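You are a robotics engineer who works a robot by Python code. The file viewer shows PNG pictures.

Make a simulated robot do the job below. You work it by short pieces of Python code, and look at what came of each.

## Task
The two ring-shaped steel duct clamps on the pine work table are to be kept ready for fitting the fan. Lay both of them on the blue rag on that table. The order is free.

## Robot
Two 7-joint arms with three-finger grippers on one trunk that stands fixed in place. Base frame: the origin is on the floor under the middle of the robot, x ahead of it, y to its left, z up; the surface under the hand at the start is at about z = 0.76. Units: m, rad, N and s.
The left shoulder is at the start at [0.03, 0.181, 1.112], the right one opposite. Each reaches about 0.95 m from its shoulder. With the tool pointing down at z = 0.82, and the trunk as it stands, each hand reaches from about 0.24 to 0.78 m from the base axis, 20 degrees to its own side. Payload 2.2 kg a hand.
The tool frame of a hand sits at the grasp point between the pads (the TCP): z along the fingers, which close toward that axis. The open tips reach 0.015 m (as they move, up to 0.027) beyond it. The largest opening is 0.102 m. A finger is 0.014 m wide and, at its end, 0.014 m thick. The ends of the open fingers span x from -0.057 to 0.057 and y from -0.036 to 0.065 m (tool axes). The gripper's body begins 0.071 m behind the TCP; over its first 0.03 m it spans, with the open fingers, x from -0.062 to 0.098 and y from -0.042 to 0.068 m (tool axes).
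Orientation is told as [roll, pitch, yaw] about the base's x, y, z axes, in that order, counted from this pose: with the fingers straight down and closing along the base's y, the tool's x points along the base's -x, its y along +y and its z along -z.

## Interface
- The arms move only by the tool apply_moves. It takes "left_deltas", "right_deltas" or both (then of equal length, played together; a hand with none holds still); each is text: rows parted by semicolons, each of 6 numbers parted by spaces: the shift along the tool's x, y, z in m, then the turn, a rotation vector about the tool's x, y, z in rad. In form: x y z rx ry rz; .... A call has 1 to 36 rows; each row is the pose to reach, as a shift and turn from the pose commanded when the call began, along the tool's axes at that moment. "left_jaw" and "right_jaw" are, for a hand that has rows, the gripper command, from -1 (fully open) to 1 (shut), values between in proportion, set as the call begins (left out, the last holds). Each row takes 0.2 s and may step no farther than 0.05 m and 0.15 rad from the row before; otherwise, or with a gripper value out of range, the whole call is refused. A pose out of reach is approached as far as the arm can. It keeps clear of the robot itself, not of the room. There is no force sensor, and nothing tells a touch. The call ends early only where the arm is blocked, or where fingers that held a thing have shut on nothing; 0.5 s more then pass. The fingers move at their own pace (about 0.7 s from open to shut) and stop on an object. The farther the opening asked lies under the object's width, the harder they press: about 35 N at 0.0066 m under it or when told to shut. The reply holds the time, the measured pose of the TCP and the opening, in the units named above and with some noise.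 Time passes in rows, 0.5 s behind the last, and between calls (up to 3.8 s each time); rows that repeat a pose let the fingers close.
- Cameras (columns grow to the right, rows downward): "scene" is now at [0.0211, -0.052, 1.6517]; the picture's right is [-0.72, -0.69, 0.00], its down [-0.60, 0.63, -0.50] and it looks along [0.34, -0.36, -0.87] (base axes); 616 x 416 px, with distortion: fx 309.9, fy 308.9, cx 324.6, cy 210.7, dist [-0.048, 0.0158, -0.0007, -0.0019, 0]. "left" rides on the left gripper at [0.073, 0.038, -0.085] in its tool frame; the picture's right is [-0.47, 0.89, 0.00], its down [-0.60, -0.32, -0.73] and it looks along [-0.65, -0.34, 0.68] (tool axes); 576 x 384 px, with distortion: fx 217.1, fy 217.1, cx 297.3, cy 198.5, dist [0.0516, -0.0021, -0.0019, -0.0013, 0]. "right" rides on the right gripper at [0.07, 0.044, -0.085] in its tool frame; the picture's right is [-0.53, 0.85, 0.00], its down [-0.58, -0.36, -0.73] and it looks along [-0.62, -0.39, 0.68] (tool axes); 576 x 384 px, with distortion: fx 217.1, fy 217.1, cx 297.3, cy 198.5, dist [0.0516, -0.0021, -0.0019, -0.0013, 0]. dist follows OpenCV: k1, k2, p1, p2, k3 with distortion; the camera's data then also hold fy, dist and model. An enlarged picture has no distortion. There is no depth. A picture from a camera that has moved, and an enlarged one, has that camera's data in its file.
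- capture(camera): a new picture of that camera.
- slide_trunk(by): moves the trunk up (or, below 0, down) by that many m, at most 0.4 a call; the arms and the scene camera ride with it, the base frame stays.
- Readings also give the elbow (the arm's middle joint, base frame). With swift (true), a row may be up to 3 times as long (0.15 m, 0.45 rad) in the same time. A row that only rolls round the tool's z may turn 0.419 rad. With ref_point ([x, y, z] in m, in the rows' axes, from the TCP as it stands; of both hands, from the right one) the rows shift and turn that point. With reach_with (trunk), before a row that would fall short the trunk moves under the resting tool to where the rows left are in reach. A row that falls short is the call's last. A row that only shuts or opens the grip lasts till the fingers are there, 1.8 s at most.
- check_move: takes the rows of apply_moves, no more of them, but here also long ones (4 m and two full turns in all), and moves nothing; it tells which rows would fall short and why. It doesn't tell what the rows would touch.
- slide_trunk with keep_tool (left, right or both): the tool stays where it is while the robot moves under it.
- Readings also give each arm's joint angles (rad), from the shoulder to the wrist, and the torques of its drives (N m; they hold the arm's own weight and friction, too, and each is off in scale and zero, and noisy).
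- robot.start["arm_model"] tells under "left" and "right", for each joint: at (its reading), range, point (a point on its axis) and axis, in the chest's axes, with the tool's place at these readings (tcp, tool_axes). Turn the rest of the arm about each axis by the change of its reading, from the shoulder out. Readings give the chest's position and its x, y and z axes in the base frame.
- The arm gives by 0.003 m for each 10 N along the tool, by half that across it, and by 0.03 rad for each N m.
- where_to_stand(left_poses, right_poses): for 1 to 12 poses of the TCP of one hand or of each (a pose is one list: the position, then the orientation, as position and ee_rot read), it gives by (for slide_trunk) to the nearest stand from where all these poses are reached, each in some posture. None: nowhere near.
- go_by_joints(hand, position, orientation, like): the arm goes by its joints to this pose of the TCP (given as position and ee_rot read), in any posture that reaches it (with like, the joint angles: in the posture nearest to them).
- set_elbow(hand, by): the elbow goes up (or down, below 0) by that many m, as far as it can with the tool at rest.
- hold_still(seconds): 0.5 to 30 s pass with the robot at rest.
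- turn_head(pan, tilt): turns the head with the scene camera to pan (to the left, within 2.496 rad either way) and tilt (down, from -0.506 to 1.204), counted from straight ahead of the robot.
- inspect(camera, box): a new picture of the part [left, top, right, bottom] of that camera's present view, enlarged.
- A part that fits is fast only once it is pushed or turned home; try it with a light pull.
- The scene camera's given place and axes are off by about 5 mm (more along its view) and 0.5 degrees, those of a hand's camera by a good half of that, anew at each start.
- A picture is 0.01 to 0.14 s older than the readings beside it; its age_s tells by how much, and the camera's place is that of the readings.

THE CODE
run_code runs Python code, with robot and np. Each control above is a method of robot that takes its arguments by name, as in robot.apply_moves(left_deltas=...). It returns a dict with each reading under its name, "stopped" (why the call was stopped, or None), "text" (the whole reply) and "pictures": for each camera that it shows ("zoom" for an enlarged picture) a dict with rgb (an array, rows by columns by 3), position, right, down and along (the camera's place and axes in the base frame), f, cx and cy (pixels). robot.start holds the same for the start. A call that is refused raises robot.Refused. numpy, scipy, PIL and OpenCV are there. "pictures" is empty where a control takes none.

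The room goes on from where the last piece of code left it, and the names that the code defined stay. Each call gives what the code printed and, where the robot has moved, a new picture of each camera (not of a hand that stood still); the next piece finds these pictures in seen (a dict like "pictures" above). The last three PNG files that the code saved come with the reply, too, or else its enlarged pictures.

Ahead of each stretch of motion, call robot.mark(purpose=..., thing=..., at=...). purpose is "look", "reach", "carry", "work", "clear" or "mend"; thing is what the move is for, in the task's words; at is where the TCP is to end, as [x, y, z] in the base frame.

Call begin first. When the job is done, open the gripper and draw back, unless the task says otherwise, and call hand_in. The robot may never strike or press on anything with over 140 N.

Request:
begin()

```text
The code runs in /workdir/runs/start0.
t: 0.0
left_position: [0.4918, -0.0539, 1.0502]
left_ee_rot: [0.002, 0.0, 0.0]
left_gripper_width: 0.1001
left_joint angles: [-0.541, 0.511, 0.243, 1.517, -0.34, 1.08, 0.733]
left_joint torques: [-4.89, -18.78, -14.85, -8.56, 0.07, -0.08, 0.03]
left_elbow: [0.2444, 0.1595, 1.4132]
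right_position: [0.3153, -0.4576, 1.0551]
right_ee_rot: [0.0, 0.003, 0.0]
right_gripper_width: 0.0997
right_joint angles: [0.613, -0.162, 0.208, 1.962, -0.349, 0.956, -0.435]
right_joint torques: [-2.78, -11.61, -9.43, -7.01, -0.11, 0.09, 0.11]
right_elbow: [0.0437, -0.3153, 1.4591]
trunk travel left (down, up): [-0.196, 0.344]
chest position: [0.0016, -0.0018, 1.1102]
chest axes: [[1.0, 0.0, -0.0023], [0.0, 1.0, 0.0015], [0.0023, -0.0015, 1.0]]
head pan, tilt: [-0.81, 1.047]
at 0 s; pictures: scene, right, left
```

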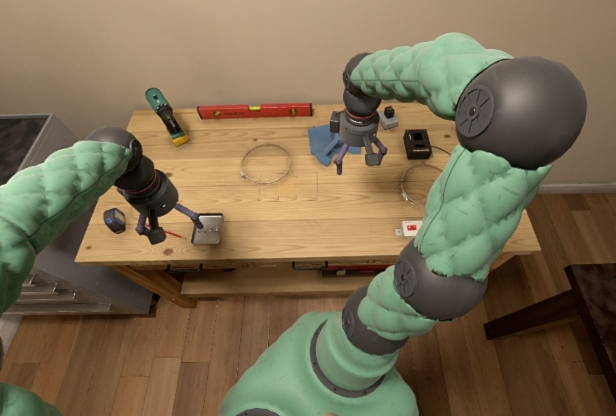

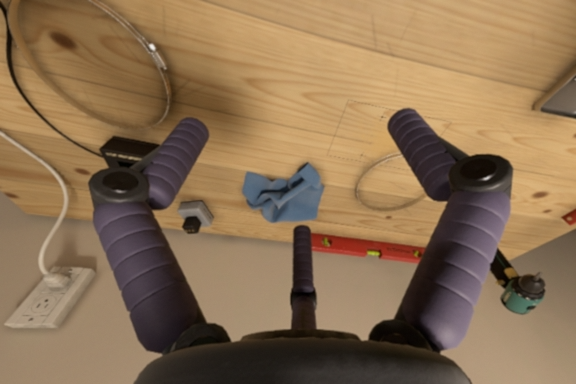

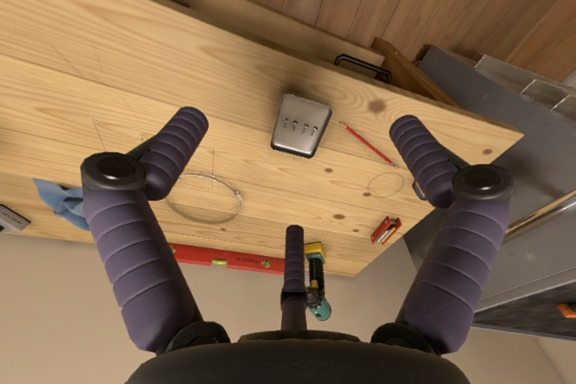

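```python
import cv2, numpy as np
from PIL import Image
S=robot.start
print(S.keys())
for k,p in S['pictures'].items():
    print(k,{a:b for a,b in p.items() if a!='rgb'})
print(S['arm_model'])
z1=robot.inspect(camera='scene',box=[225,110,375,210])
z2=robot.inspect(camera='scene',box=[360,100,510,250])
z3=robot.inspect(camera='right',box=[0,0,220,180])
for z in (z1,z2,z3):
    print({a:(b if a!='rgb' else b.shape) for a,b in z['pictures']['zoom'].items()})
```

```text
dict_keys(['stopped', 'text', 't', 'left_position', 'left_ee_rot', 'left_gripper_width', 'left_joint angles', 'left_joint torques', 'left_elbow', 'right_position', 'right_ee_rot', 'right_gripper_width', 'right_joint angles', 'right_joint torques', 'right_elbow', 'trunk travel left (down, up)', 'chest position', 'chest axes', 'head pan, tilt', 'pictures', 'arm_model'])
scene {'position': array([ 0.0211, -0.052 ,  1.6517]), 'right': array([-7.236e-01, -6.902e-01,  7.000e-04]), 'down': array([-0.5986,  0.6271, -0.4984]), 'along': array([ 0.3436, -0.3611, -0.8669]), 'f': 309.9, 'cx': 324.6, 'cy': 210.7, 'fy': 308.9, 'dist': array([-0.048 ,  0.0158, -0.0007, -0.0019,  0.    ]), 'model': 'radial', 'age_s': 0.043}
right {'position': array([ 0.2469, -0.4134,  1.1407]), 'right': array([0.5342, 0.8453, 0.0013]), 'down': array([ 0.5779, -0.3663,  0.7293]), 'along': array([ 0.617 , -0.3889, -0.6842]), 'f': 217.1, 'cx': 297.3, 'cy': 198.5, 'fy': 217.1, 'dist': array([ 0.0516, -0.0021, -0.0019, -0.0013,  0.    ]), 'model': 'radial', 'age_s': 0.038}
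left {'position': array([ 0.417 , -0.014 ,  1.1365]), 'right': array([4.658e-01, 8.849e-01, 2.000e-04]), 'down': array([ 0.6038, -0.3179,  0.731 ]), 'along': array([ 0.6469, -0.3405, -0.6824]), 'f': 217.1, 'cx': 297.3, 'cy': 198.5, 'fy': 217.1, 'dist': array([ 0.0516, -0.0021, -0.0019, -0.0013,  0.    ]), 'model': 'radial', 'age_s': 0.04}
{'left': {'at': [-0.5414, 0.51068, 0.24208, 1.51669, -0.33964, 1.08106, 0.73339], 'range': [[-2.25147, 2.25147], [-1.46608, 2.05949], [-0.45379, 1.65806], [0.03491, 2.56563], [-2.86234, 2.86234], [-2.00713, 2.00713], [-3.00197, 3.00197]], 'point': [[0.0278, 0.1252, -0.1561], [0.0274, 0.1829, 0.0011], [0.1054, 0.1948, 0.1709], [0.2386, 0.1576, 0.3027], [0.3322, 0.0903, 0.2828], [0.4866, -0.0488, 0.1732], [0.4869, -0.0489, 0.1032]], 'axis': [[-0.0022, 0.3443, 0.9389], [0.516, 0.8046, -0.2939], [0.516, 0.8046, -0.2939], [0.516, 0.8046, -0.2939], [-0.6573, 0.5919, 0.4665], [0.6695, 0.7428, 0.0008], [-0.0038, 0.0023, 1.0]], 'slides': [False, False, False, False, False, False, False], 'tcp': [0.4875, -0.0493, -0.0553], 'tool_axes': [[-1.0, 0.0001, -0.0038], [0.0001, 1.0, -0.0023], [0.0038, -0.0023, -1.0]]}, 'right': {'at': [0.61244, -0.16232, 0.20735, 1.9614, -0.34959, 0.95661, -0.43546], 'range': [[-2.25147, 2.25147], [-1.46608, 2.05949], [-0.45379, 1.65806], [0.03491, 2.56563], [-2.86234, 2.86234], [-2.00713, 2.00713], [-3.00197, 3.00197]], 'point': [[0.0278, -0.1224, -0.1558], [0.0274, -0.1796, 0.0017], [0.0022, -0.2264, 0.1812], [0.0398, -0.3147, 0.3463], [0.1351, -0.3734, 0.3122], [0.3097, -0.4546, 0.1776], [0.31, -0.4547, 0.1076]], 'axis': [[0.0022, 0.3415, -0.9399], [0.5742, 0.7691, 0.2808], [0.5742, 0.7691, 0.2808], [0.5742, 0.7691, 0.2808], [0.7432, -0.3457, -0.5729], [0.4218, 0.9067, 0.0001], [0.0038, -0.0017, -1.0]], 'slides': [False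, False, False, False, False, False, False], 'tcp': [0.3106, -0.455, -0.0509], 'tool_axes': [[-1.0, -0.0001, -0.0038], [-0.0001, 1.0, -0.0017], [0.0038, -0.0017, -1.0]]}}
{'position': array([ 0.0211, -0.052 ,  1.6517]), 'right': array([-7.236e-01, -6.902e-01,  7.000e-04]), 'down': array([-0.5986,  0.6271, -0.4984]), 'along': array([ 0.3436, -0.3611, -0.8669]), 'f': 1264.0, 'cx': 408.8, 'cy': 417.4, 'age_s': 0.043, 'rgb': (417, 616, 3)}
{'position': array([ 0.0211, -0.052 ,  1.6517]), 'right': array([-7.236e-01, -6.902e-01,  7.000e-04]), 'down': array([-0.5986,  0.6271, -0.4984]), 'along': array([ 0.3436, -0.3611, -0.8669]), 'f': 841.1, 'cx': 2.1, 'cy': 307.7, 'age_s': 0.043, 'rgb': (417, 616, 3)}
{'position': array([ 0.2469, -0.4134,  1.1407]), 'right': array([0.5342, 0.8453, 0.0013]), 'down': array([ 0.5779, -0.3663,  0.7293]), 'along': array([ 0.617 , -0.3889, -0.6842]), 'f': 483.0, 'cx': 635.2, 'cy': 420.6, 'age_s': 0.038, 'rgb': (384, 576, 3)}
at 0 s; pictures: 002_zoom.png, 003_zoom.png, 004_zoom.png
```

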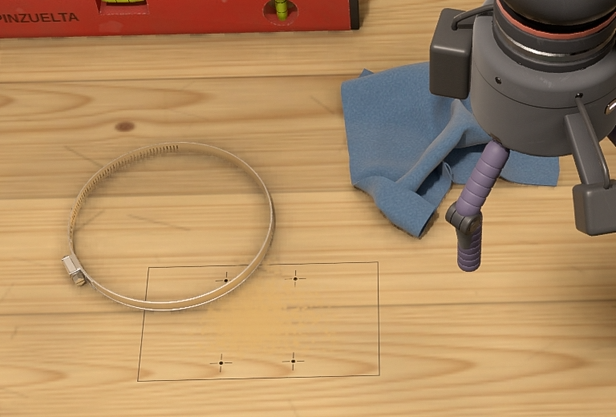

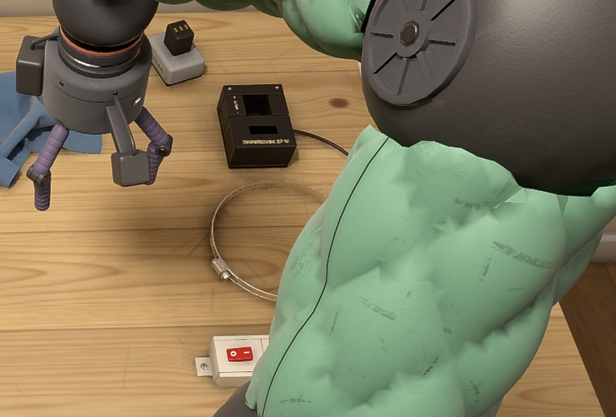

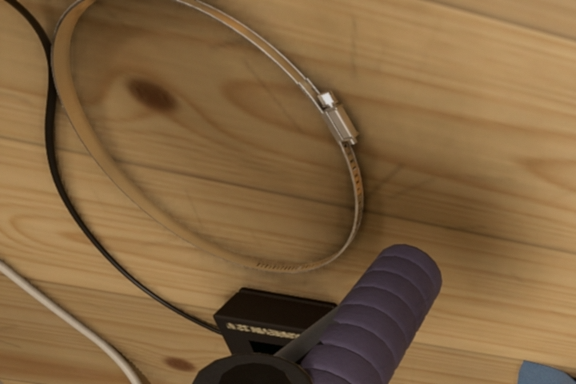

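```python
def ray(p,u,v):
    fy=p.get('fy',p['f'])
    if 'dist' in p:
        K=np.array([[p['f'],0,p['cx']],[0,fy,p['cy']],[0,0,1]])
        x,y=cv2.undistortPoints(np.array([[[u,v]]],float),K,np.array(p['dist']))[0,0]
    else:
        x,y=(u-p['cx'])/p['f'],(v-p['cy'])/fy
    d=p['along']+x*p['right']+y*p['down']
    return d/np.linalg.norm(d)
def hit(p,u,v,z=0.76):
    d=ray(p,u,v); o=p['position']
    return o+d*(z-o[2])/d[2]
def proj(p,P):
    P=np.atleast_2d(P)-p['position']
    c=np.stack([P@p['right'],P@p['down'],P@p['along']],1)
    fy=p.get('fy',p['f'])
    K=np.array([[p['f'],0,p['cx']],[0,fy,p['cy']],[0,0,1]])
    return cv2.projectPoints(c,np.zeros(3),np.zeros(3),K,np.array(p.get('dist',np.zeros(5)),float))[0][:,0]
def tri(obs):
    A=np.zeros((3,3));b=np.zeros(3)
    for p,u,v in obs:
        d=ray(p,u,v);M=np.eye(3)-np.outer(d,d);A+=M;b+=M@p['position']
    X=np.linalg.solve(A,b)
    return X,[np.linalg.norm(np.cross(X-p['position'],ray(p,u,v))) for p,u,v in obs]
np.set_printoptions(precision=4,suppress=True)
Z1,Z2,Z3=[z['pictures']['zoom'] for z in (z1,z2,z3)]
for n,p,pts in [('ringA',Z1,[(68,240),(275,215),(180,143),(165,310),(75,270)]),('rag',Z1,[(342,83),(352,185),(418,238),(557,185),(425,62)]),('ringB',Z2,[(210,230),(270,182),(222,270),(275,299)]),('ringB',Z3,[(52,60),(362,200),(290,272),(340,115),(180,2)])]:
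    for q in pts: print(n,q,hit(p,*q))
Z4=robot.inspect(camera='right',box=[225,145,345,235])['pictures']['zoom']
Z5=robot.inspect(camera='left',box=[140,145,270,235])['pictures']['zoom']
Z6=robot.inspect(camera='right',box=[315,85,465,225])['pictures']['zoom']
```

```text
ringA (68, 240) [ 0.7177 -0.3462  0.76  ]
ringA (275, 215) [ 0.6057 -0.492   0.76  ]
ringA (180, 143) [ 0.7315 -0.4895  0.76  ]
ringA (165, 310) [ 0.5985 -0.3561  0.76  ]
ringA (75, 270) [ 0.6874 -0.3297  0.76  ]
rag (342, 83) [ 0.6764 -0.647   0.76  ]
rag (352, 185) [ 0.5803 -0.5643  0.76  ]
rag (418, 238) [ 0.4952 -0.5617  0.76  ]
rag (557, 185) [ 0.4454 -0.6931  0.76  ]
rag (425, 62) [ 0.6378 -0.7222  0.76  ]
ringB (210, 230) [ 0.2602 -0.6927  0.76  ]
ringB (270, 182) [ 0.2491 -0.8114  0.76  ]
ringB (222, 270) [ 0.2125 -0.6536  0.76  ]
ringB (275, 299) [ 0.1401 -0.6642  0.76  ]
ringB (52, 60) [ 0.1047 -0.765   0.76  ]
ringB (362, 200) [ 0.2659 -0.6751  0.76  ]
ringB (290, 272) [ 0.2709 -0.7819  0.76  ]
ringB (340, 115) [ 0.2219 -0.6371  0.76  ]
ringB (180, 2) [ 0.135  -0.6642  0.76  ]
at 0 s; pictures: 005_zoom.png, 006_zoom.png, 007_zoom.png
```

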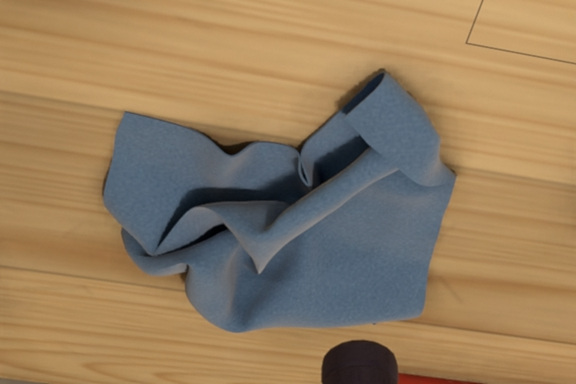

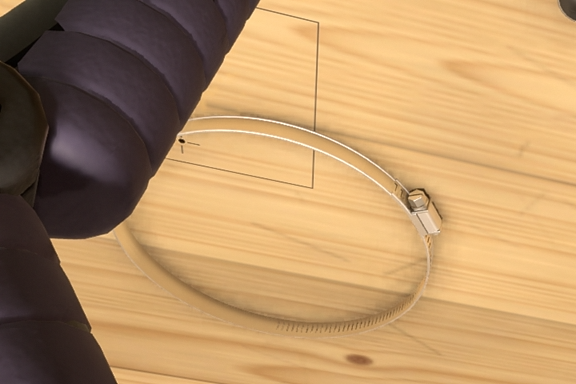

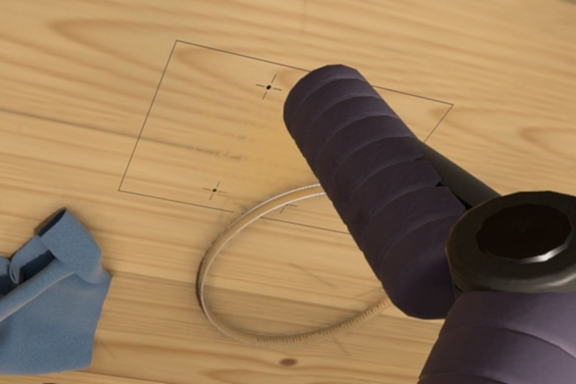

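```python
for o in [[(Z1,380,375),(Z6,177,40)],[(Z1,378,262),(Z6,119,190)],[(Z1,138,381),(Z6,453,104),(Z5,318,22)],[(Z6,453,104),(Z5,318,22)],[(Z1,149,267),(Z5,313,187)],[(Z1,226,280),(Z5,181,141)],[(Z1,125,127),(Z6,288,362),(Z5,359,360)],[(Z6,288,362),(Z5,359,360)],[(Z1,293,361),(Z6,268,87)]]:
    print(tri(o))
print('rag')
for o in [[(Z1,342,83),(Z4,423,316)],[(Z1,557,185),(Z4,126,112)],[(Z1,418,238),(Z4,384,70)],[(Z1,352,185),(Z4,455,176)]]:
    print(tri(o))
def ortho(p,x0,x1,y0,y1,z=0.76,res=0.001):
    xs=np.arange(x1,x0,-res);ys=np.arange(y1,y0,-res)
    X,Y=np.meshgrid(xs,ys,indexing='ij')
    P=np.stack([X.ravel(),Y.ravel(),np.full(X.size,z)],1)
    uv=proj(p,P).reshape(X.shape+(2,)).astype(np.float32)
    im=cv2.remap(np.ascontiguousarray(p['rgb']),uv[...,0],uv[...,1],cv2.INTER_CUBIC)
    for x in np.arange(np.ceil(x0*10)/10,x1,0.1):
        r=int((x1-x)/res);cv2.line(im,(0,r),(im.shape[1],r),(0,255,0),1);cv2.putText(im,'x%.1f'%x,(0,r),0,0.4,(0,0,0))
    for y in np.arange(np.ceil(y0*10)/10,y1,0.1):
        c=int((y1-y)/res);cv2.line(im,(c,0),(c,im.shape[0]),(0,255,0),1);cv2.putText(im,'y%.1f'%y,(c,12),0,0.4,(0,0,0))
    return im
Image.fromarray(ortho(S['pictures']['right'],0,0.9,-1.1,-0.2)).save('o1.png')
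Image.fromarray(ortho(S['pictures']['scene'],0,0.9,-1.1,-0.2)).save('o2.png')
Z7=robot.inspect(camera='left',box=[20,160,125,240])['pictures']['zoom']
Image.fromarray(Z7['rgb']).save('z7.png')
```

```text
(array([ 0.4086, -0.4226,  0.7938]), [np.float64(0.003555100487481654), np.float64(0.0035551004874816118)])
(array([ 0.4766, -0.4933,  0.8086]), [np.float64(0.0004364683396633348), np.float64(0.0004364683396633413)])
(array([ 0.563 , -0.2872,  0.7632]), [np.float64(0.0071760354389331545), np.float64(0.0036414964789645266), np.float64(0.004353026676775019)])
(array([ 0.5657, -0.2836,  0.7629]), [np.float64(0.0004379773522661744), np.float64(0.0004379773522661306)])
(array([ 0.6587, -0.384 ,  0.7406]), [np.float64(0.001602567132622067), np.float64(0.0016025671326220373)])
(array([ 0.5953, -0.4202,  0.7444]), [np.float64(0.0010914386818793459), np.float64(0.0010914386818792162)])
(array([ 0.784 , -0.4581,  0.7645]), [np.float64(0.007898966971868662), np.float64(0.003894307447260486), np.float64(0.004465632568720075)])
(array([ 0.7866, -0.4546,  0.7641]), [np.float64(0.0003237611657631701), np.float64(0.00032376116576297213)])
(array([ 0.4705, -0.3866,  0.7865]), [np.float64(0.001994480665501915), np.float64(0.0019944806655019386)])
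rag
(array([ 0.6313, -0.6028,  0.8167]), [np.float64(0.005435787290383162), np.float64(0.005435787290382856)])
(array([ 0.345 , -0.5401,  0.9655]), [np.float64(0.004452704161915222), np.float64(0.004452704161915013)])
(array([ 0.4629, -0.527 ,  0.8205]), [np.float64(0.00017775925444725392), np.float64(0.00017775925444708953)])
(array([ 0.5511, -0.5373,  0.8041]), [np.float64(0.0016918614359945747), np.float64(0.0016918614359947124)])
at 0 s; pictures: o1.png, o2.png, z7.png
```

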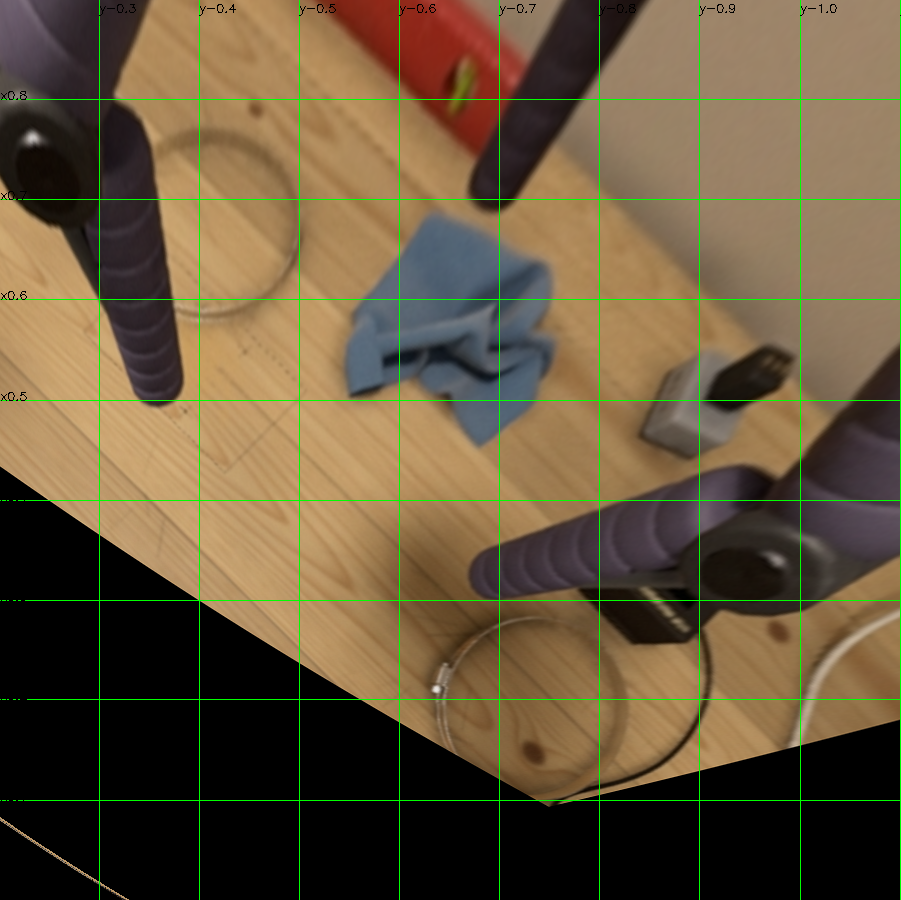

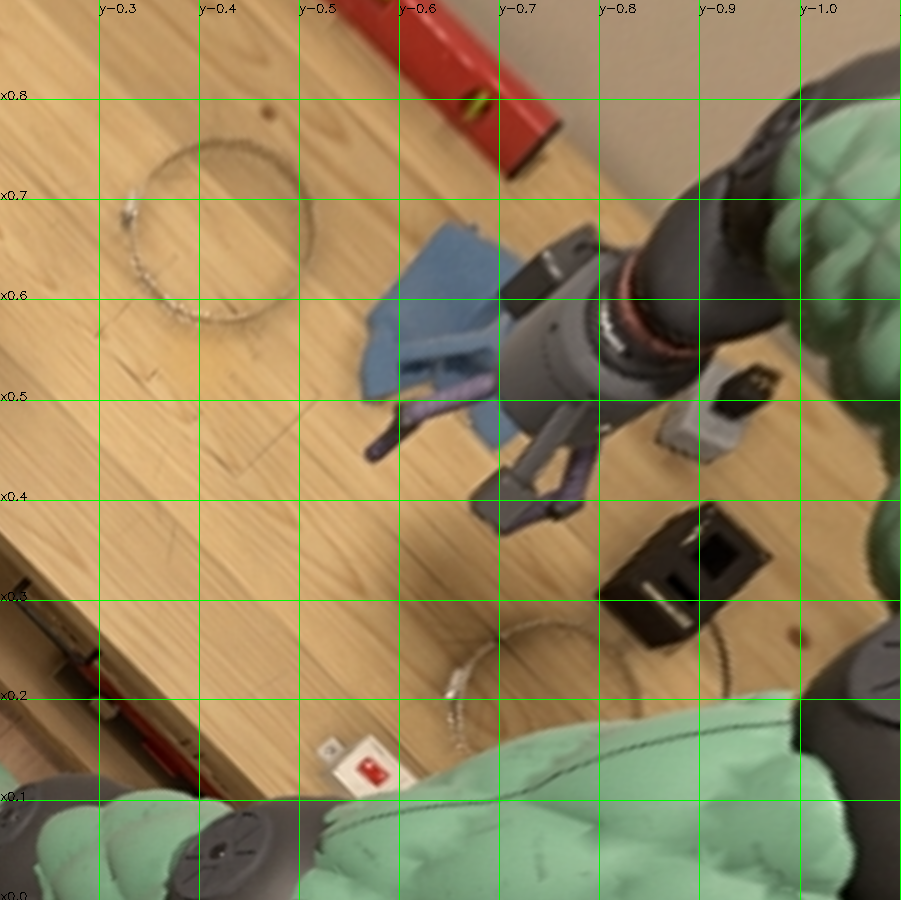

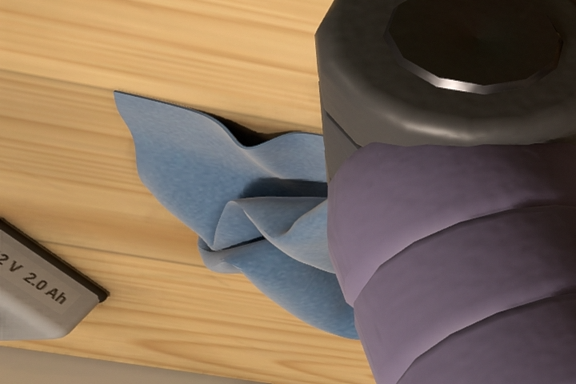

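```python
for o in [[(Z7,114,91),(Z4,126,112)],[(Z7,290,258),(Z4,259,273)],[(Z7,215,248),(Z4,154,255)],[(Z7,230,201),(Z4,193,208)],[(Z7,247,147),(Z4,230,154)]]:
    print(tri(o))
Z8=robot.inspect(camera='left',box=[185,165,255,230])['pictures']['zoom']
Z9=robot.inspect(camera='scene',box=[120,175,220,250])['pictures']['zoom']
Z10=robot.inspect(camera='right',box=[100,10,190,100])['pictures']['zoom']
for n,z in (('a',Z8),('b',Z9),('c',Z10)):
    Image.fromarray(cv2.resize(z['rgb'],None,fx=2,fy=2,interpolation=cv2.INTER_CUBIC)).save(n+'.png')
```

```text
(array([ 0.4497, -0.6723,  0.7662]), [np.float64(0.0010648755928823266), np.float64(0.001064875592882345)])
(array([ 0.5415, -0.6508,  0.8136]), [np.float64(0.005670915927164127), np.float64(0.005670915927164332)])
(array([ 0.5242, -0.7129,  0.7902]), [np.float64(0.0011623220367705642), np.float64(0.0011623220367705548)])
(array([ 0.5097, -0.6736,  0.786 ]), [np.float64(0.0008353755809642457), np.float64(0.0008353755809644318)])
(array([ 0.4949, -0.6379,  0.7779]), [np.float64(0.0003432498030127965), np.float64(0.00034324980301281017)])
at 0 s; pictures: a.png, b.png, c.png
```

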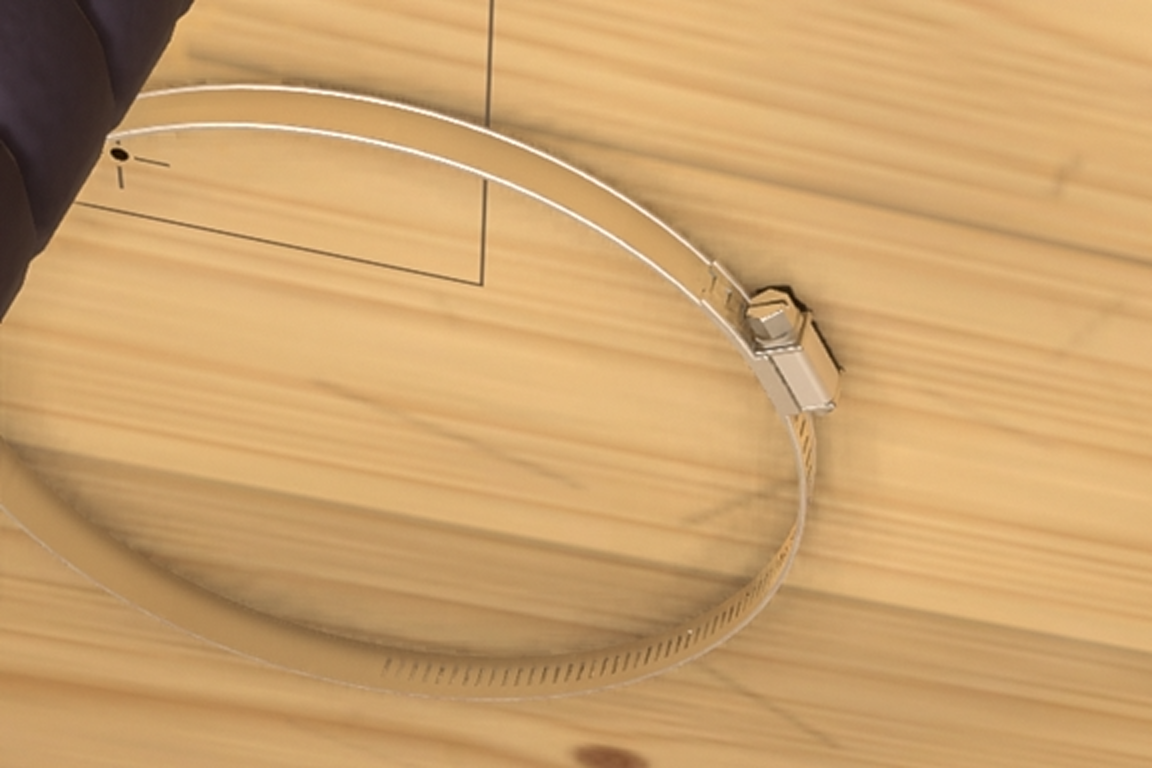

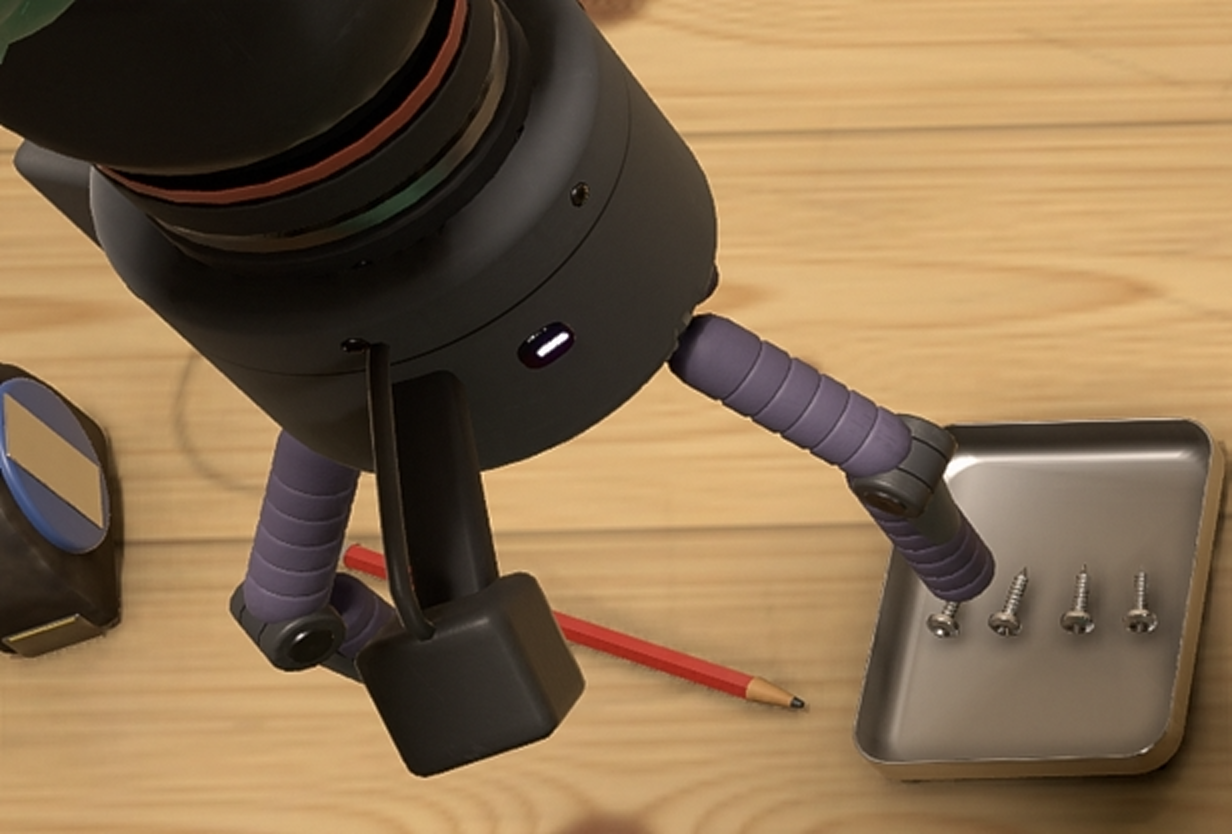

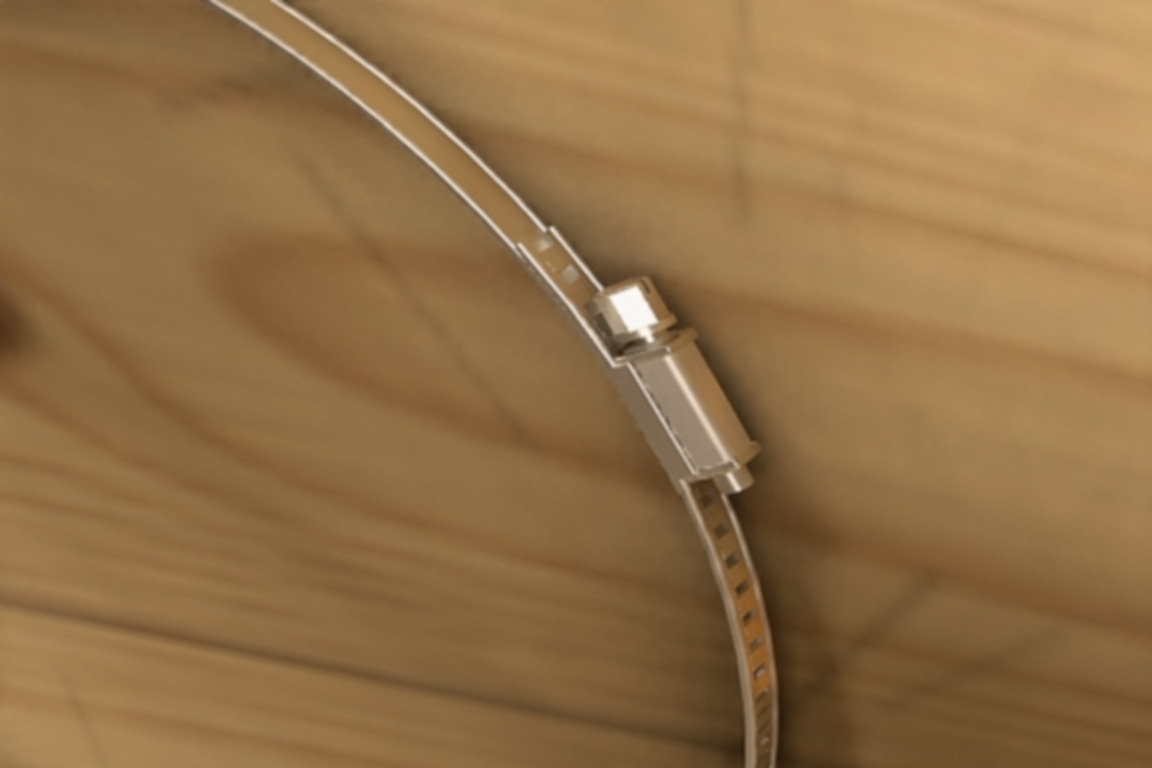

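```python
from scipy.optimize import least_squares
from scipy.spatial.transform import Rotation as Rot
def fitring(top,bot,zb=0.763,x0=None,h=None):
    def res(q):
        hh=q[3] if h is None else h
        r=[np.linalg.norm(hit(p,u,v,zb+hh)[:2]-q[:2])-q[2] for p,u,v in top]
        r+=[np.linalg.norm(hit(p,u,v,zb)[:2]-q[:2])-q[2] for p,u,v in bot]
        return np.array(r)
    s=least_squares(res,x0);return s.x,np.abs(s.fun).max()
h2=lambda p,L:[(p,u/2-.25,v/2-.25) for u,v in L]
h1=lambda p,L:[(p,u,v) for u,v in L]
botA=h2(Z8,[(150,95),(260,86),(400,101),(500,133),(600,183),(700,254)])
topA=h2(Z8,[(120,134),(240,124),(400,148),(500,184),(600,230),(690,294),(803,500),(770,597),(700,657),(600,690),(500,700),(400,695),(250,658),(100,585),(10,512)])
print(fitring(topA,botA,x0=[.67,-.41,.09,.012]))
botB=h2(Z10,[(280,4),(400,92),(480,163),(540,224)])
topB=h2(Z10,[(215,3),(320,72),(420,153),(505,237),(750,740)])+h1(Z3,[(53,60),(70,12),(330,262),(290,273),(200,250),(130,198),(75,125)])
print(fitring(topB,botB,x0=[.19,-.73,.09,.012]))
print('housing A',hit(Z8,400,185,0.773),'B',hit(Z10,340,203,0.773))
print(robot.where_to_stand(right_poses=[[0.585,-0.39,0.785,0,0,0],[0.21,-0.64,0.785,0,0,-1.2],[0.51,-0.59,0.81,0,0,-0.3],[0.575,-0.565,0.81,0,0,0]]))
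```

```text
(array([ 0.6655, -0.4083,  0.089 ,  0.0116]), np.float64(0.0010904128370241989))
(array([ 0.1946, -0.724 ,  0.0884,  0.0112]), np.float64(0.0016022378557975503))
housing A [ 0.6898 -0.3154  0.773 ] B [ 0.2252 -0.6342  0.773 ]
{'stopped': None, 'text': 'by: -0.1', 'by': -0.1, 'pictures': {}}
at 0 s; pictures: scene
```

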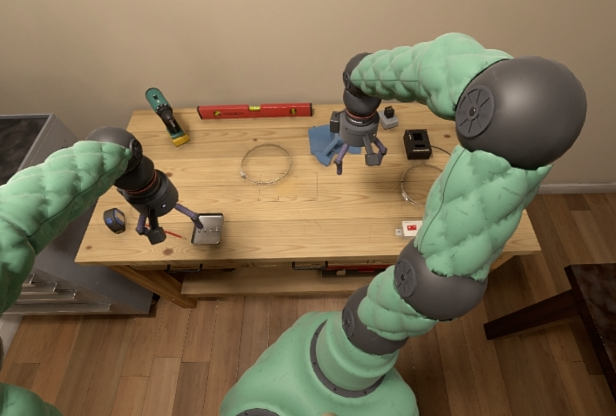

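```python
R0=np.diag([-1.,1,-1])
def Rof(rpy): return Rot.from_euler('xyz',rpy).as_matrix()@R0
cmd={'p':np.array(S['right_position']),'R':Rof(S['right_ee_rot'])}
def rows_for(poses):
    out=[]
    for p,R in poses:
        d=cmd['R'].T@(np.array(p)-cmd['p']); rv=Rot.from_matrix(cmd['R'].T@R).as_rotvec()
        out.append(' '.join('%.5f'%v for v in (*d,*rv)))
    return '; '.join(out)
cA=np.array([0.6655,-0.4083]);cB=np.array([0.1946,-0.724]);RR=0.089
# rag centroid
im=ortho(Z4,0.4,0.75,-0.8,-0.5,z=0.77).astype(int)
m=(im[...,2]>im[...,0]+5)
m=cv2.morphologyEx(m.astype(np.uint8),cv2.MORPH_CLOSE,np.ones((9,9),np.uint8))>0
r,c=np.nonzero(m);print('rag centroid',0.75-r.mean()*.001,-0.5-c.mean()*.001,m.sum()*1e-6)
rect=cv2.minAreaRect(np.stack([0.75e3-r,-500-c],1).astype(np.float32));print(rect)
cR=np.array([0.75-r.mean()*.001,-0.5-c.mean()*.001])
def gp(c,th,z,r=RR):
    t=np.radians(th);return np.array([c[0]+r*np.cos(t),c[1]+r*np.sin(t),z]),Rof([0,0,t-np.pi/2])
for n,c,z,ths in (('B',cB,0.785,(100,120)),('A',cA,0.785,(110,130,150)),('R',cR,0.80,(100,120,140)),('R',cR,0.88,(120,140))):
    for th in ths:
        print(n,th,z,robot.check_move(right_deltas=rows_for([gp(c,th,z)]))['text'])
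```

```text
rag centroid 0.5669770118868698 -0.6497700163956824 0.029276
((564.0634765625, -649.1864013671875), (196.9392852783203, 197.9893341064453), 68.43798828125)
B 100 0.785 every row is in reach
B 120 0.785 every row is in reach
A 110 0.785 every row is in reach
A 130 0.785 every row is in reach
A 150 0.785 every row is in reach
R 100 0.8 every row is in reach
R 120 0.8 every row is in reach
R 140 0.8 every row is in reach
R 120 0.88 every row is in reach
R 140 0.88 every row is in reach
at 0 s; pictures: scene
```

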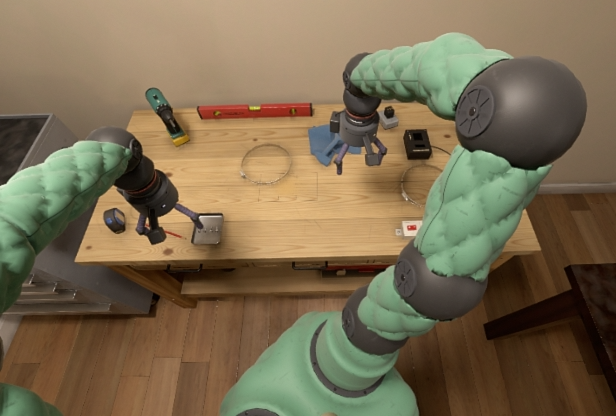

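```python
from scipy.spatial.transform import Slerp
from math import comb
def bez(pts,n=400):
    pts=np.array(pts,float);k=len(pts)-1;t=np.linspace(0,1,n)[:,None]
    return sum(comb(k,i)*t**i*(1-t)**(k-i)*pts[i] for i in range(k+1))
def plan(ctrl,R1,vmax=0.042,wmax=0.12,rot_from=0.0):
    C=bez([cmd['p']]+list(ctrl));s=np.r_[0,np.cumsum(np.linalg.norm(np.diff(C,axis=0),axis=1))];L=s[-1]
    ang=np.linalg.norm(Rot.from_matrix(cmd['R'].T@R1).as_rotvec())
    n=max(2,int(np.ceil(1.35*max(L/vmax,ang/(1-rot_from)/wmax))))
    t=np.arange(1,n+1)/n;u=0.3*t+0.7*(3*t**2-2*t**3)
    sl=Slerp([0,1],Rot.from_matrix([cmd['R'],R1]))
    return [(np.array([np.interp(a*L,s,C[:,i]) for i in range(3)]),sl(np.clip((a-rot_from)/(1-rot_from),0,1)).as_matrix()) for a in u]
def run(poses,jaw=None):
    kw={} if jaw is None else {'right_jaw':jaw}
    r=robot.apply_moves(right_deltas=rows_for(poses),**kw)
    if r['stopped'] is None: cmd['p'],cmd['R']=np.array(poses[-1][0]),poses[-1][1]
    else: cmd['p'],cmd['R']=np.array(r['right_position']),Rof(r['right_ee_rot'])
    print('stopped',r['stopped'],'cmd',cmd['p'])
    for k in ('t','right_position','right_ee_rot','right_gripper_width','right_joint angles','right_joint torques','right_elbow'):print(' ',k,r[k])
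    return r
p,R=gp(cB,97,0.855)
robot.mark(purpose='reach',thing='steel duct clamp (right one)',at=[float(p[0]),float(p[1]),0.79])
r1=run(plan([p+[0,0,0.09],p],R),jaw=0.25)
```

```text
stopped None cmd [ 0.1838 -0.6357  0.855 ]
  t 3.4
  right_position [0.1838, -0.6354, 0.8558]
  right_ee_rot [0.003, 0.0, 0.121]
  right_gripper_width 0.0361
  right_joint angles [1.234, 0.225, 0.305, 1.735, -0.213, 0.555, -1.192]
  right_joint torques [-1.64, -20.32, -11.83, -4.6, -0.02, 0.07, 0.07]
  right_elbow [0.0852, -0.4422, 1.36]
at 3 s; pictures: scene, right
```

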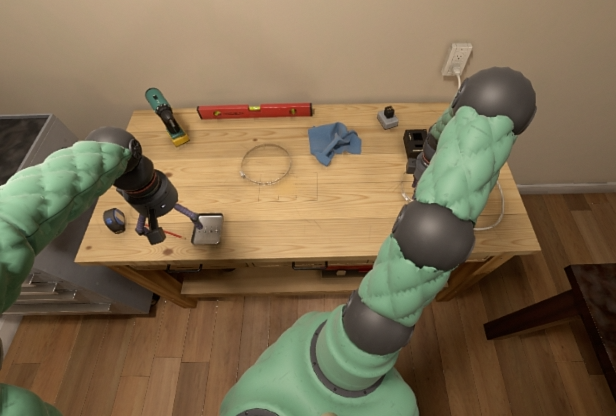

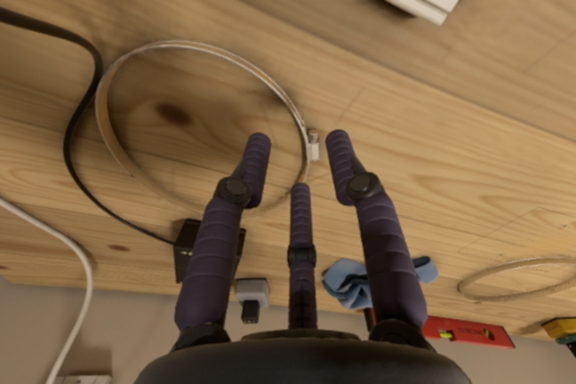

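```python
P1=seen['right']
Y1=robot.inspect(camera='right',box=[220,90,385,200])['pictures']['zoom']
Y2=robot.inspect(camera='right',box=[310,235,445,325])['pictures']['zoom']
Y3=robot.inspect(camera='scene',box=[295,115,375,170])['pictures']['zoom']
for n,z in (('a',Y1),('b',Y2),('c',Y3)):
    Image.fromarray(cv2.resize(z['rgb'],None,fx=2,fy=2,interpolation=cv2.INTER_CUBIC)).save(n+'.png')
```

```text
at 3 s; pictures: a.png, b.png, c.png
```

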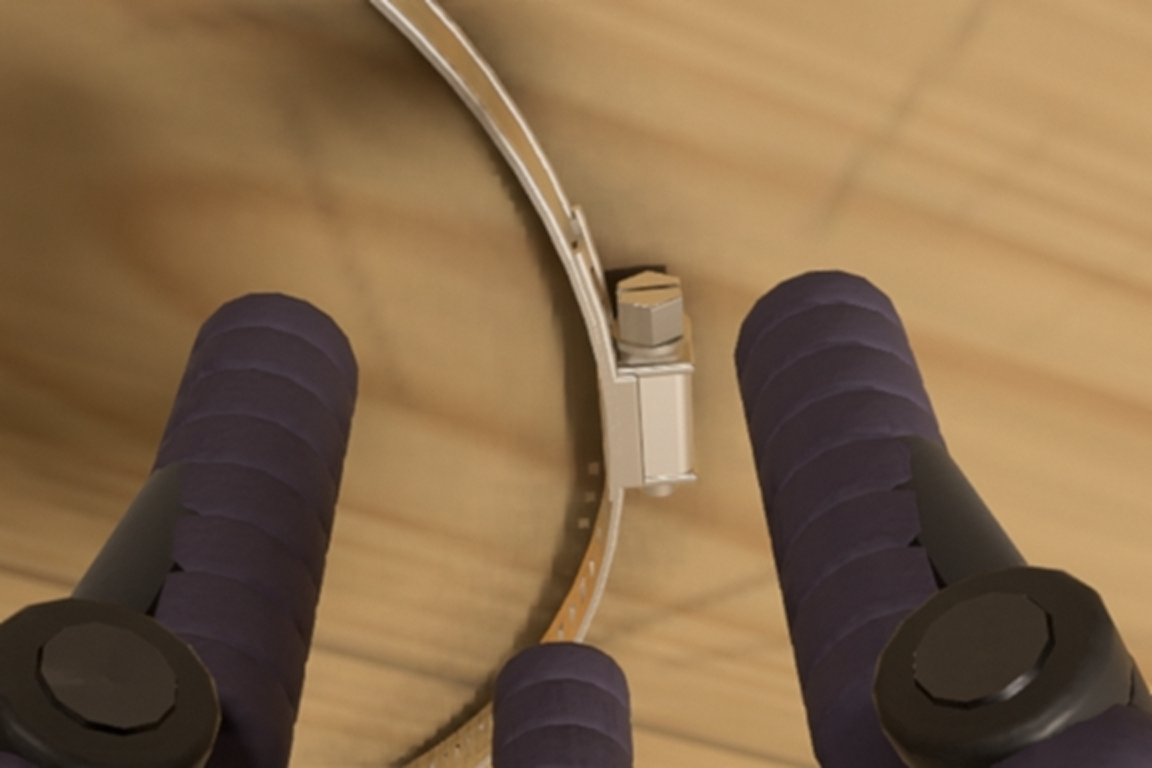

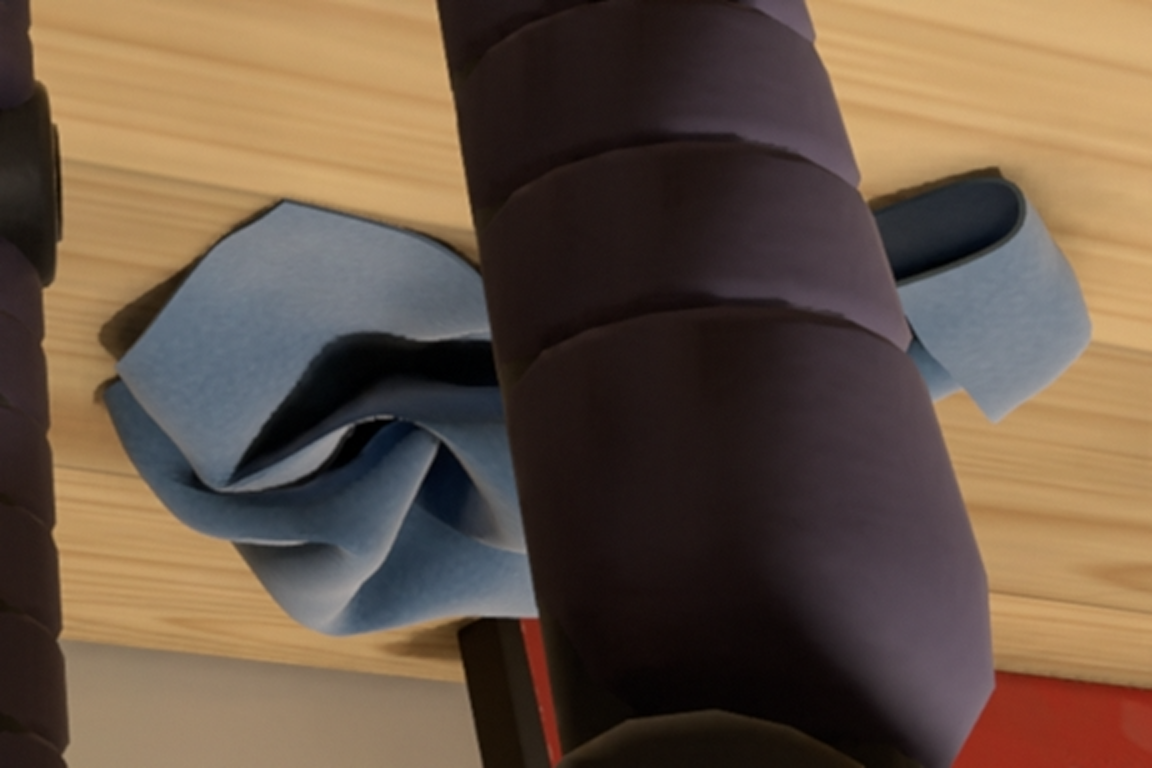

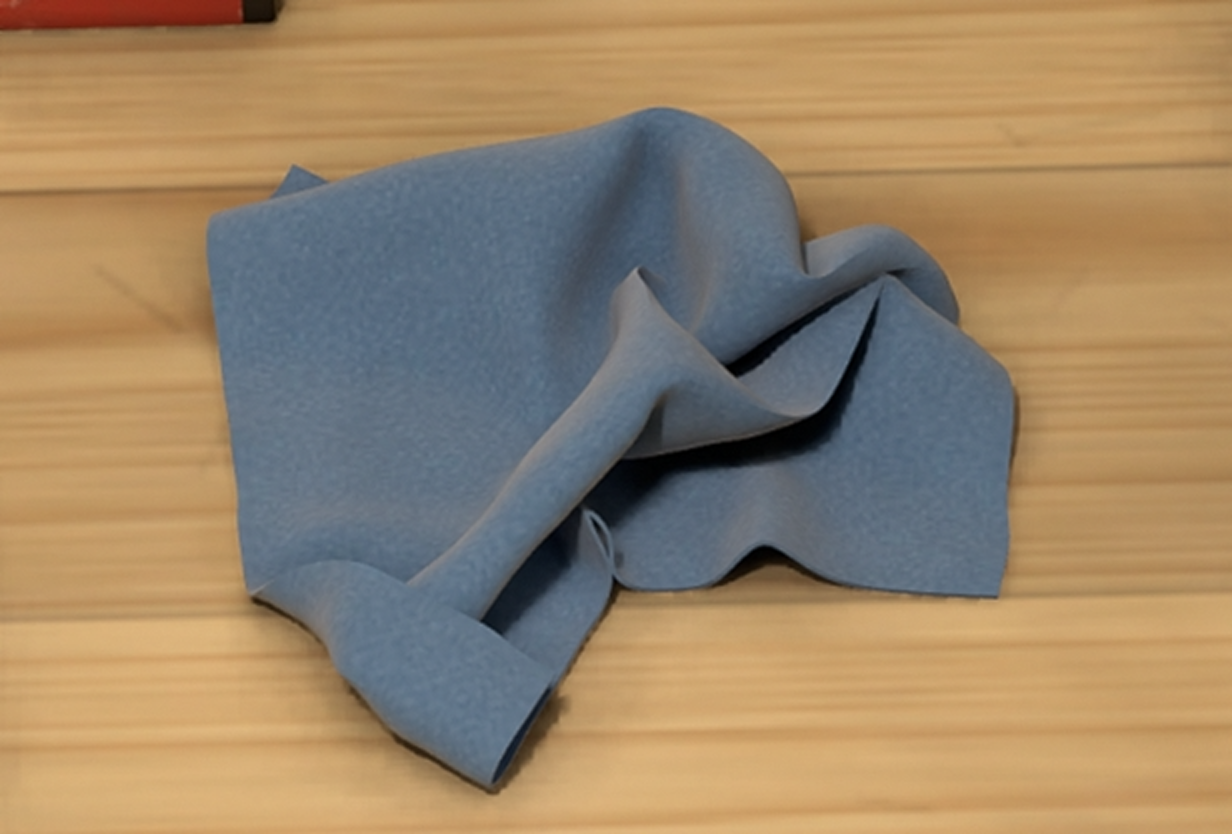

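```python
H=lambda p,u,v:(p,u/2-.25,v/2-.25)
for o in [[H(Y1,615,376),H(Z10,614,364)],[H(Y1,611,499),H(Z10,683,492)],[H(Y1,578,207),H(Z10,553,228)],[H(Y1,578,252),H(Z10,521,244)],[(P1,173,113),(Z3,153,94)]]:
    print(tri(o))
print('rag')
for o in [[H(Y2,284,202),(Z4,126,112),(Z7,114,91)],[H(Y2,222,488),(Z4,154,255),(Z7,215,248)],[H(Y2,335,634),(Z4,259,273)],[H(Y2,996,422),(Z4,455,176)],[H(Y2,118,370),(Z4,103,200)],[H(Y2,395,417),(Z4,193,208)],[H(Y2,1022,205),(Z4,384,70)]]:
    print(tri(o))
top=h2(Y1,[(378,3),(450,78),(520,172),(570,265),(616,530),(590,615)])+h1(P1,[(96,105),(110,66),(140,49),(200,48),(250,69)])
bot=h2(Y1,[(433,3),(490,75),(550,170)])
for zb in (0.757,0.76,0.763): print(zb,fitring(top,bot,zb=zb,x0=[.19,-.73,.09,.012],h=0.012),fitring(topB,botB,zb=zb,x0=[.19,-.73,.09,.012],h=0.012))
im=cv2.resize(Y1['rgb'],None,fx=2,fy=2)
Rm=Rof(r1['right_ee_rot']);pm=np.array(r1['right_position'])
a=np.linspace(0,2*np.pi,40)
for ang in (90,210,330):
    c=(0.018+0.007)*np.array([np.cos(np.radians(ang)),np.sin(np.radians(ang))])
    for zz,col in ((0.027,(255,0,0)),(0.02,(0,255,0)),(0.0,(0,255,255))):
        P=np.stack([c[0]+.007*np.cos(a),c[1]+.007*np.sin(a),np.full(40,zz)],1)@Rm.T+pm
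        cv2.polylines(im,[(proj(Y1,P)*2).astype(np.int32)],True,col,1)
Image.fromarray(im).save('a.png')
```

```text
(array([ 0.2153, -0.639 ,  0.7707]), [np.float64(0.00023721370970582032), np.float64(0.0002372137097059572)])
(array([ 0.2332, -0.6471,  0.7707]), [np.float64(1.990310451036728e-05), np.float64(1.990310451031842e-05)])
(array([ 0.1975, -0.636 ,  0.7595]), [np.float64(0.0004199010315910109), np.float64(0.000419901031591012)])
(array([ 0.1975, -0.6362,  0.7703]), [np.float64(0.00024163800596641914), np.float64(0.00024163800596650726)])
(array([ 0.1462, -0.737 ,  0.7541]), [np.float64(0.0003443996258940287), np.float64(0.00034439962589425657)])
rag
(array([ 0.4504, -0.6753,  0.7638]), [np.float64(0.0008364563922785753), np.float64(0.0017925298373348143), np.float64(0.0012945432022271855)])
(array([ 0.5252, -0.7158,  0.7882]), [np.float64(0.0007523469971295494), np.float64(0.0017754598377774963), np.float64(0.0012922811941164156)])
(array([ 0.5761, -0.6928,  0.7947]), [np.float64(0.018741323244796246), np.float64(0.01874132324479611)])
(array([ 0.5782, -0.5523,  0.7775]), [np.float64(0.006763383666994162), np.float64(0.006763383666994356)])
(array([ 0.4899, -0.7254,  0.7717]), [np.float64(0.0015483661806487453), np.float64(0.0015483661806490981)])
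(array([ 0.5108, -0.6739,  0.7852]), [np.float64(0.0007363748702196468), np.float64(0.0007363748702194975)])
(array([ 0.497 , -0.5457,  0.7707]), [np.float64(0.0011370244051329122), np.float64(0.0011370244051329581)])
0.757 (array([ 0.1938, -0.7286,  0.0912,  0.012 ]), np.float64(0.0007213268426220082)) (array([ 0.1939, -0.7285,  0.0896,  0.012 ]), np.float64(0.001578955020408418))
0.76 (array([ 0.1924, -0.7264,  0.0896,  0.012 ]), np.float64(0.0007256140894931762)) (array([ 0.1943, -0.726 ,  0.0889,  0.012 ]), np.float64(0.0015590923243216231))
0.763 (array([ 0.1909, -0.7242,  0.088 ,  0.012 ]), np.float64(0.0007298701862487877)) (array([ 0.1948, -0.7234,  0.0882,  0.012 ]), np.float64(0.001539307866335271))
at 3 s; pictures: a.png
```

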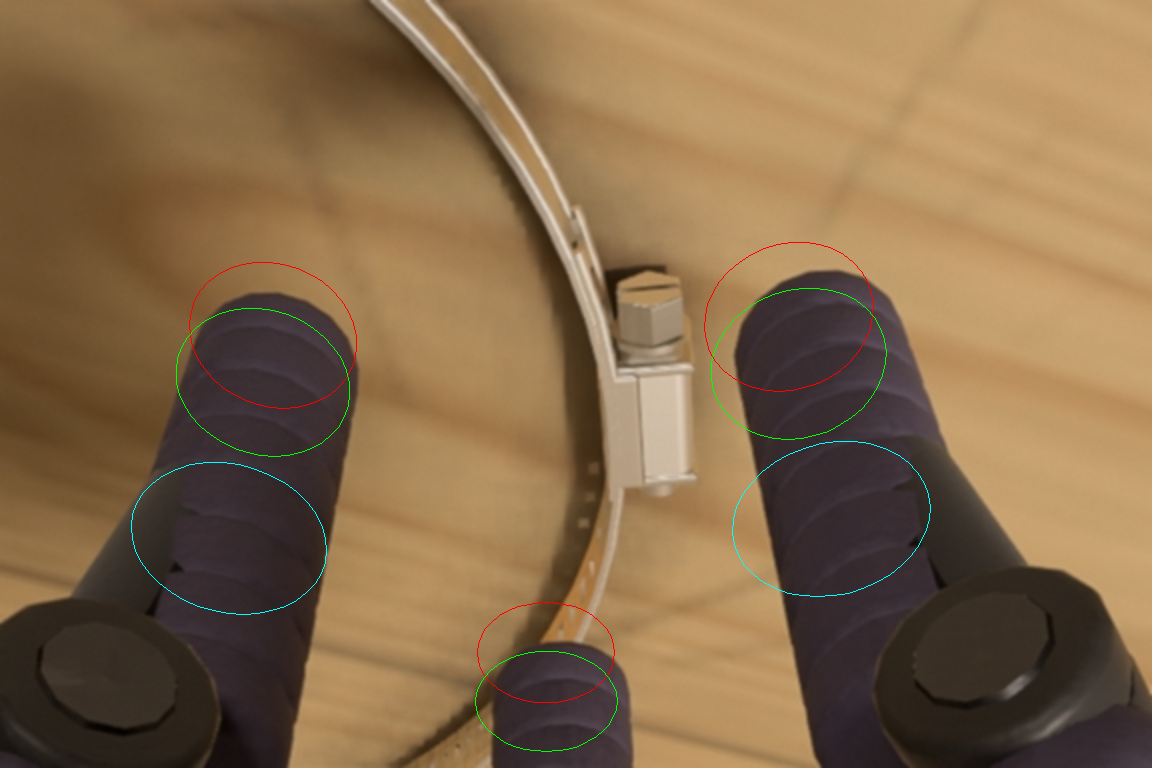

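```python
cB=np.array([0.193,-0.7275])
p,R=gp(cB,97,0.787,r=0.0875)
robot.mark(purpose='reach',thing='steel duct clamp (right one)',at=p.tolist())
r2=run(plan([p+[0,0,0.03],p],R,vmax=0.025))
Y4=robot.inspect(camera='right',box=[220,90,385,200])['pictures']['zoom']
```

```text
stopped None cmd [ 0.1823 -0.6407  0.787 ]
  t 4.8
  right_position [0.1832, -0.6402, 0.7903]
  right_ee_rot [0.003, 0.0, 0.121]
  right_gripper_width 0.0361
  right_joint angles [1.255, 0.358, 0.351, 1.66, -0.241, 0.452, -1.176]
  right_joint torques [-2.11, -21.32, -11.33, -4.2, -0.19, 0.04, 0.17]
  right_elbow [0.0955, -0.4753, 1.3158]
at 5 s; pictures: scene, right, 031_zoom.png
```

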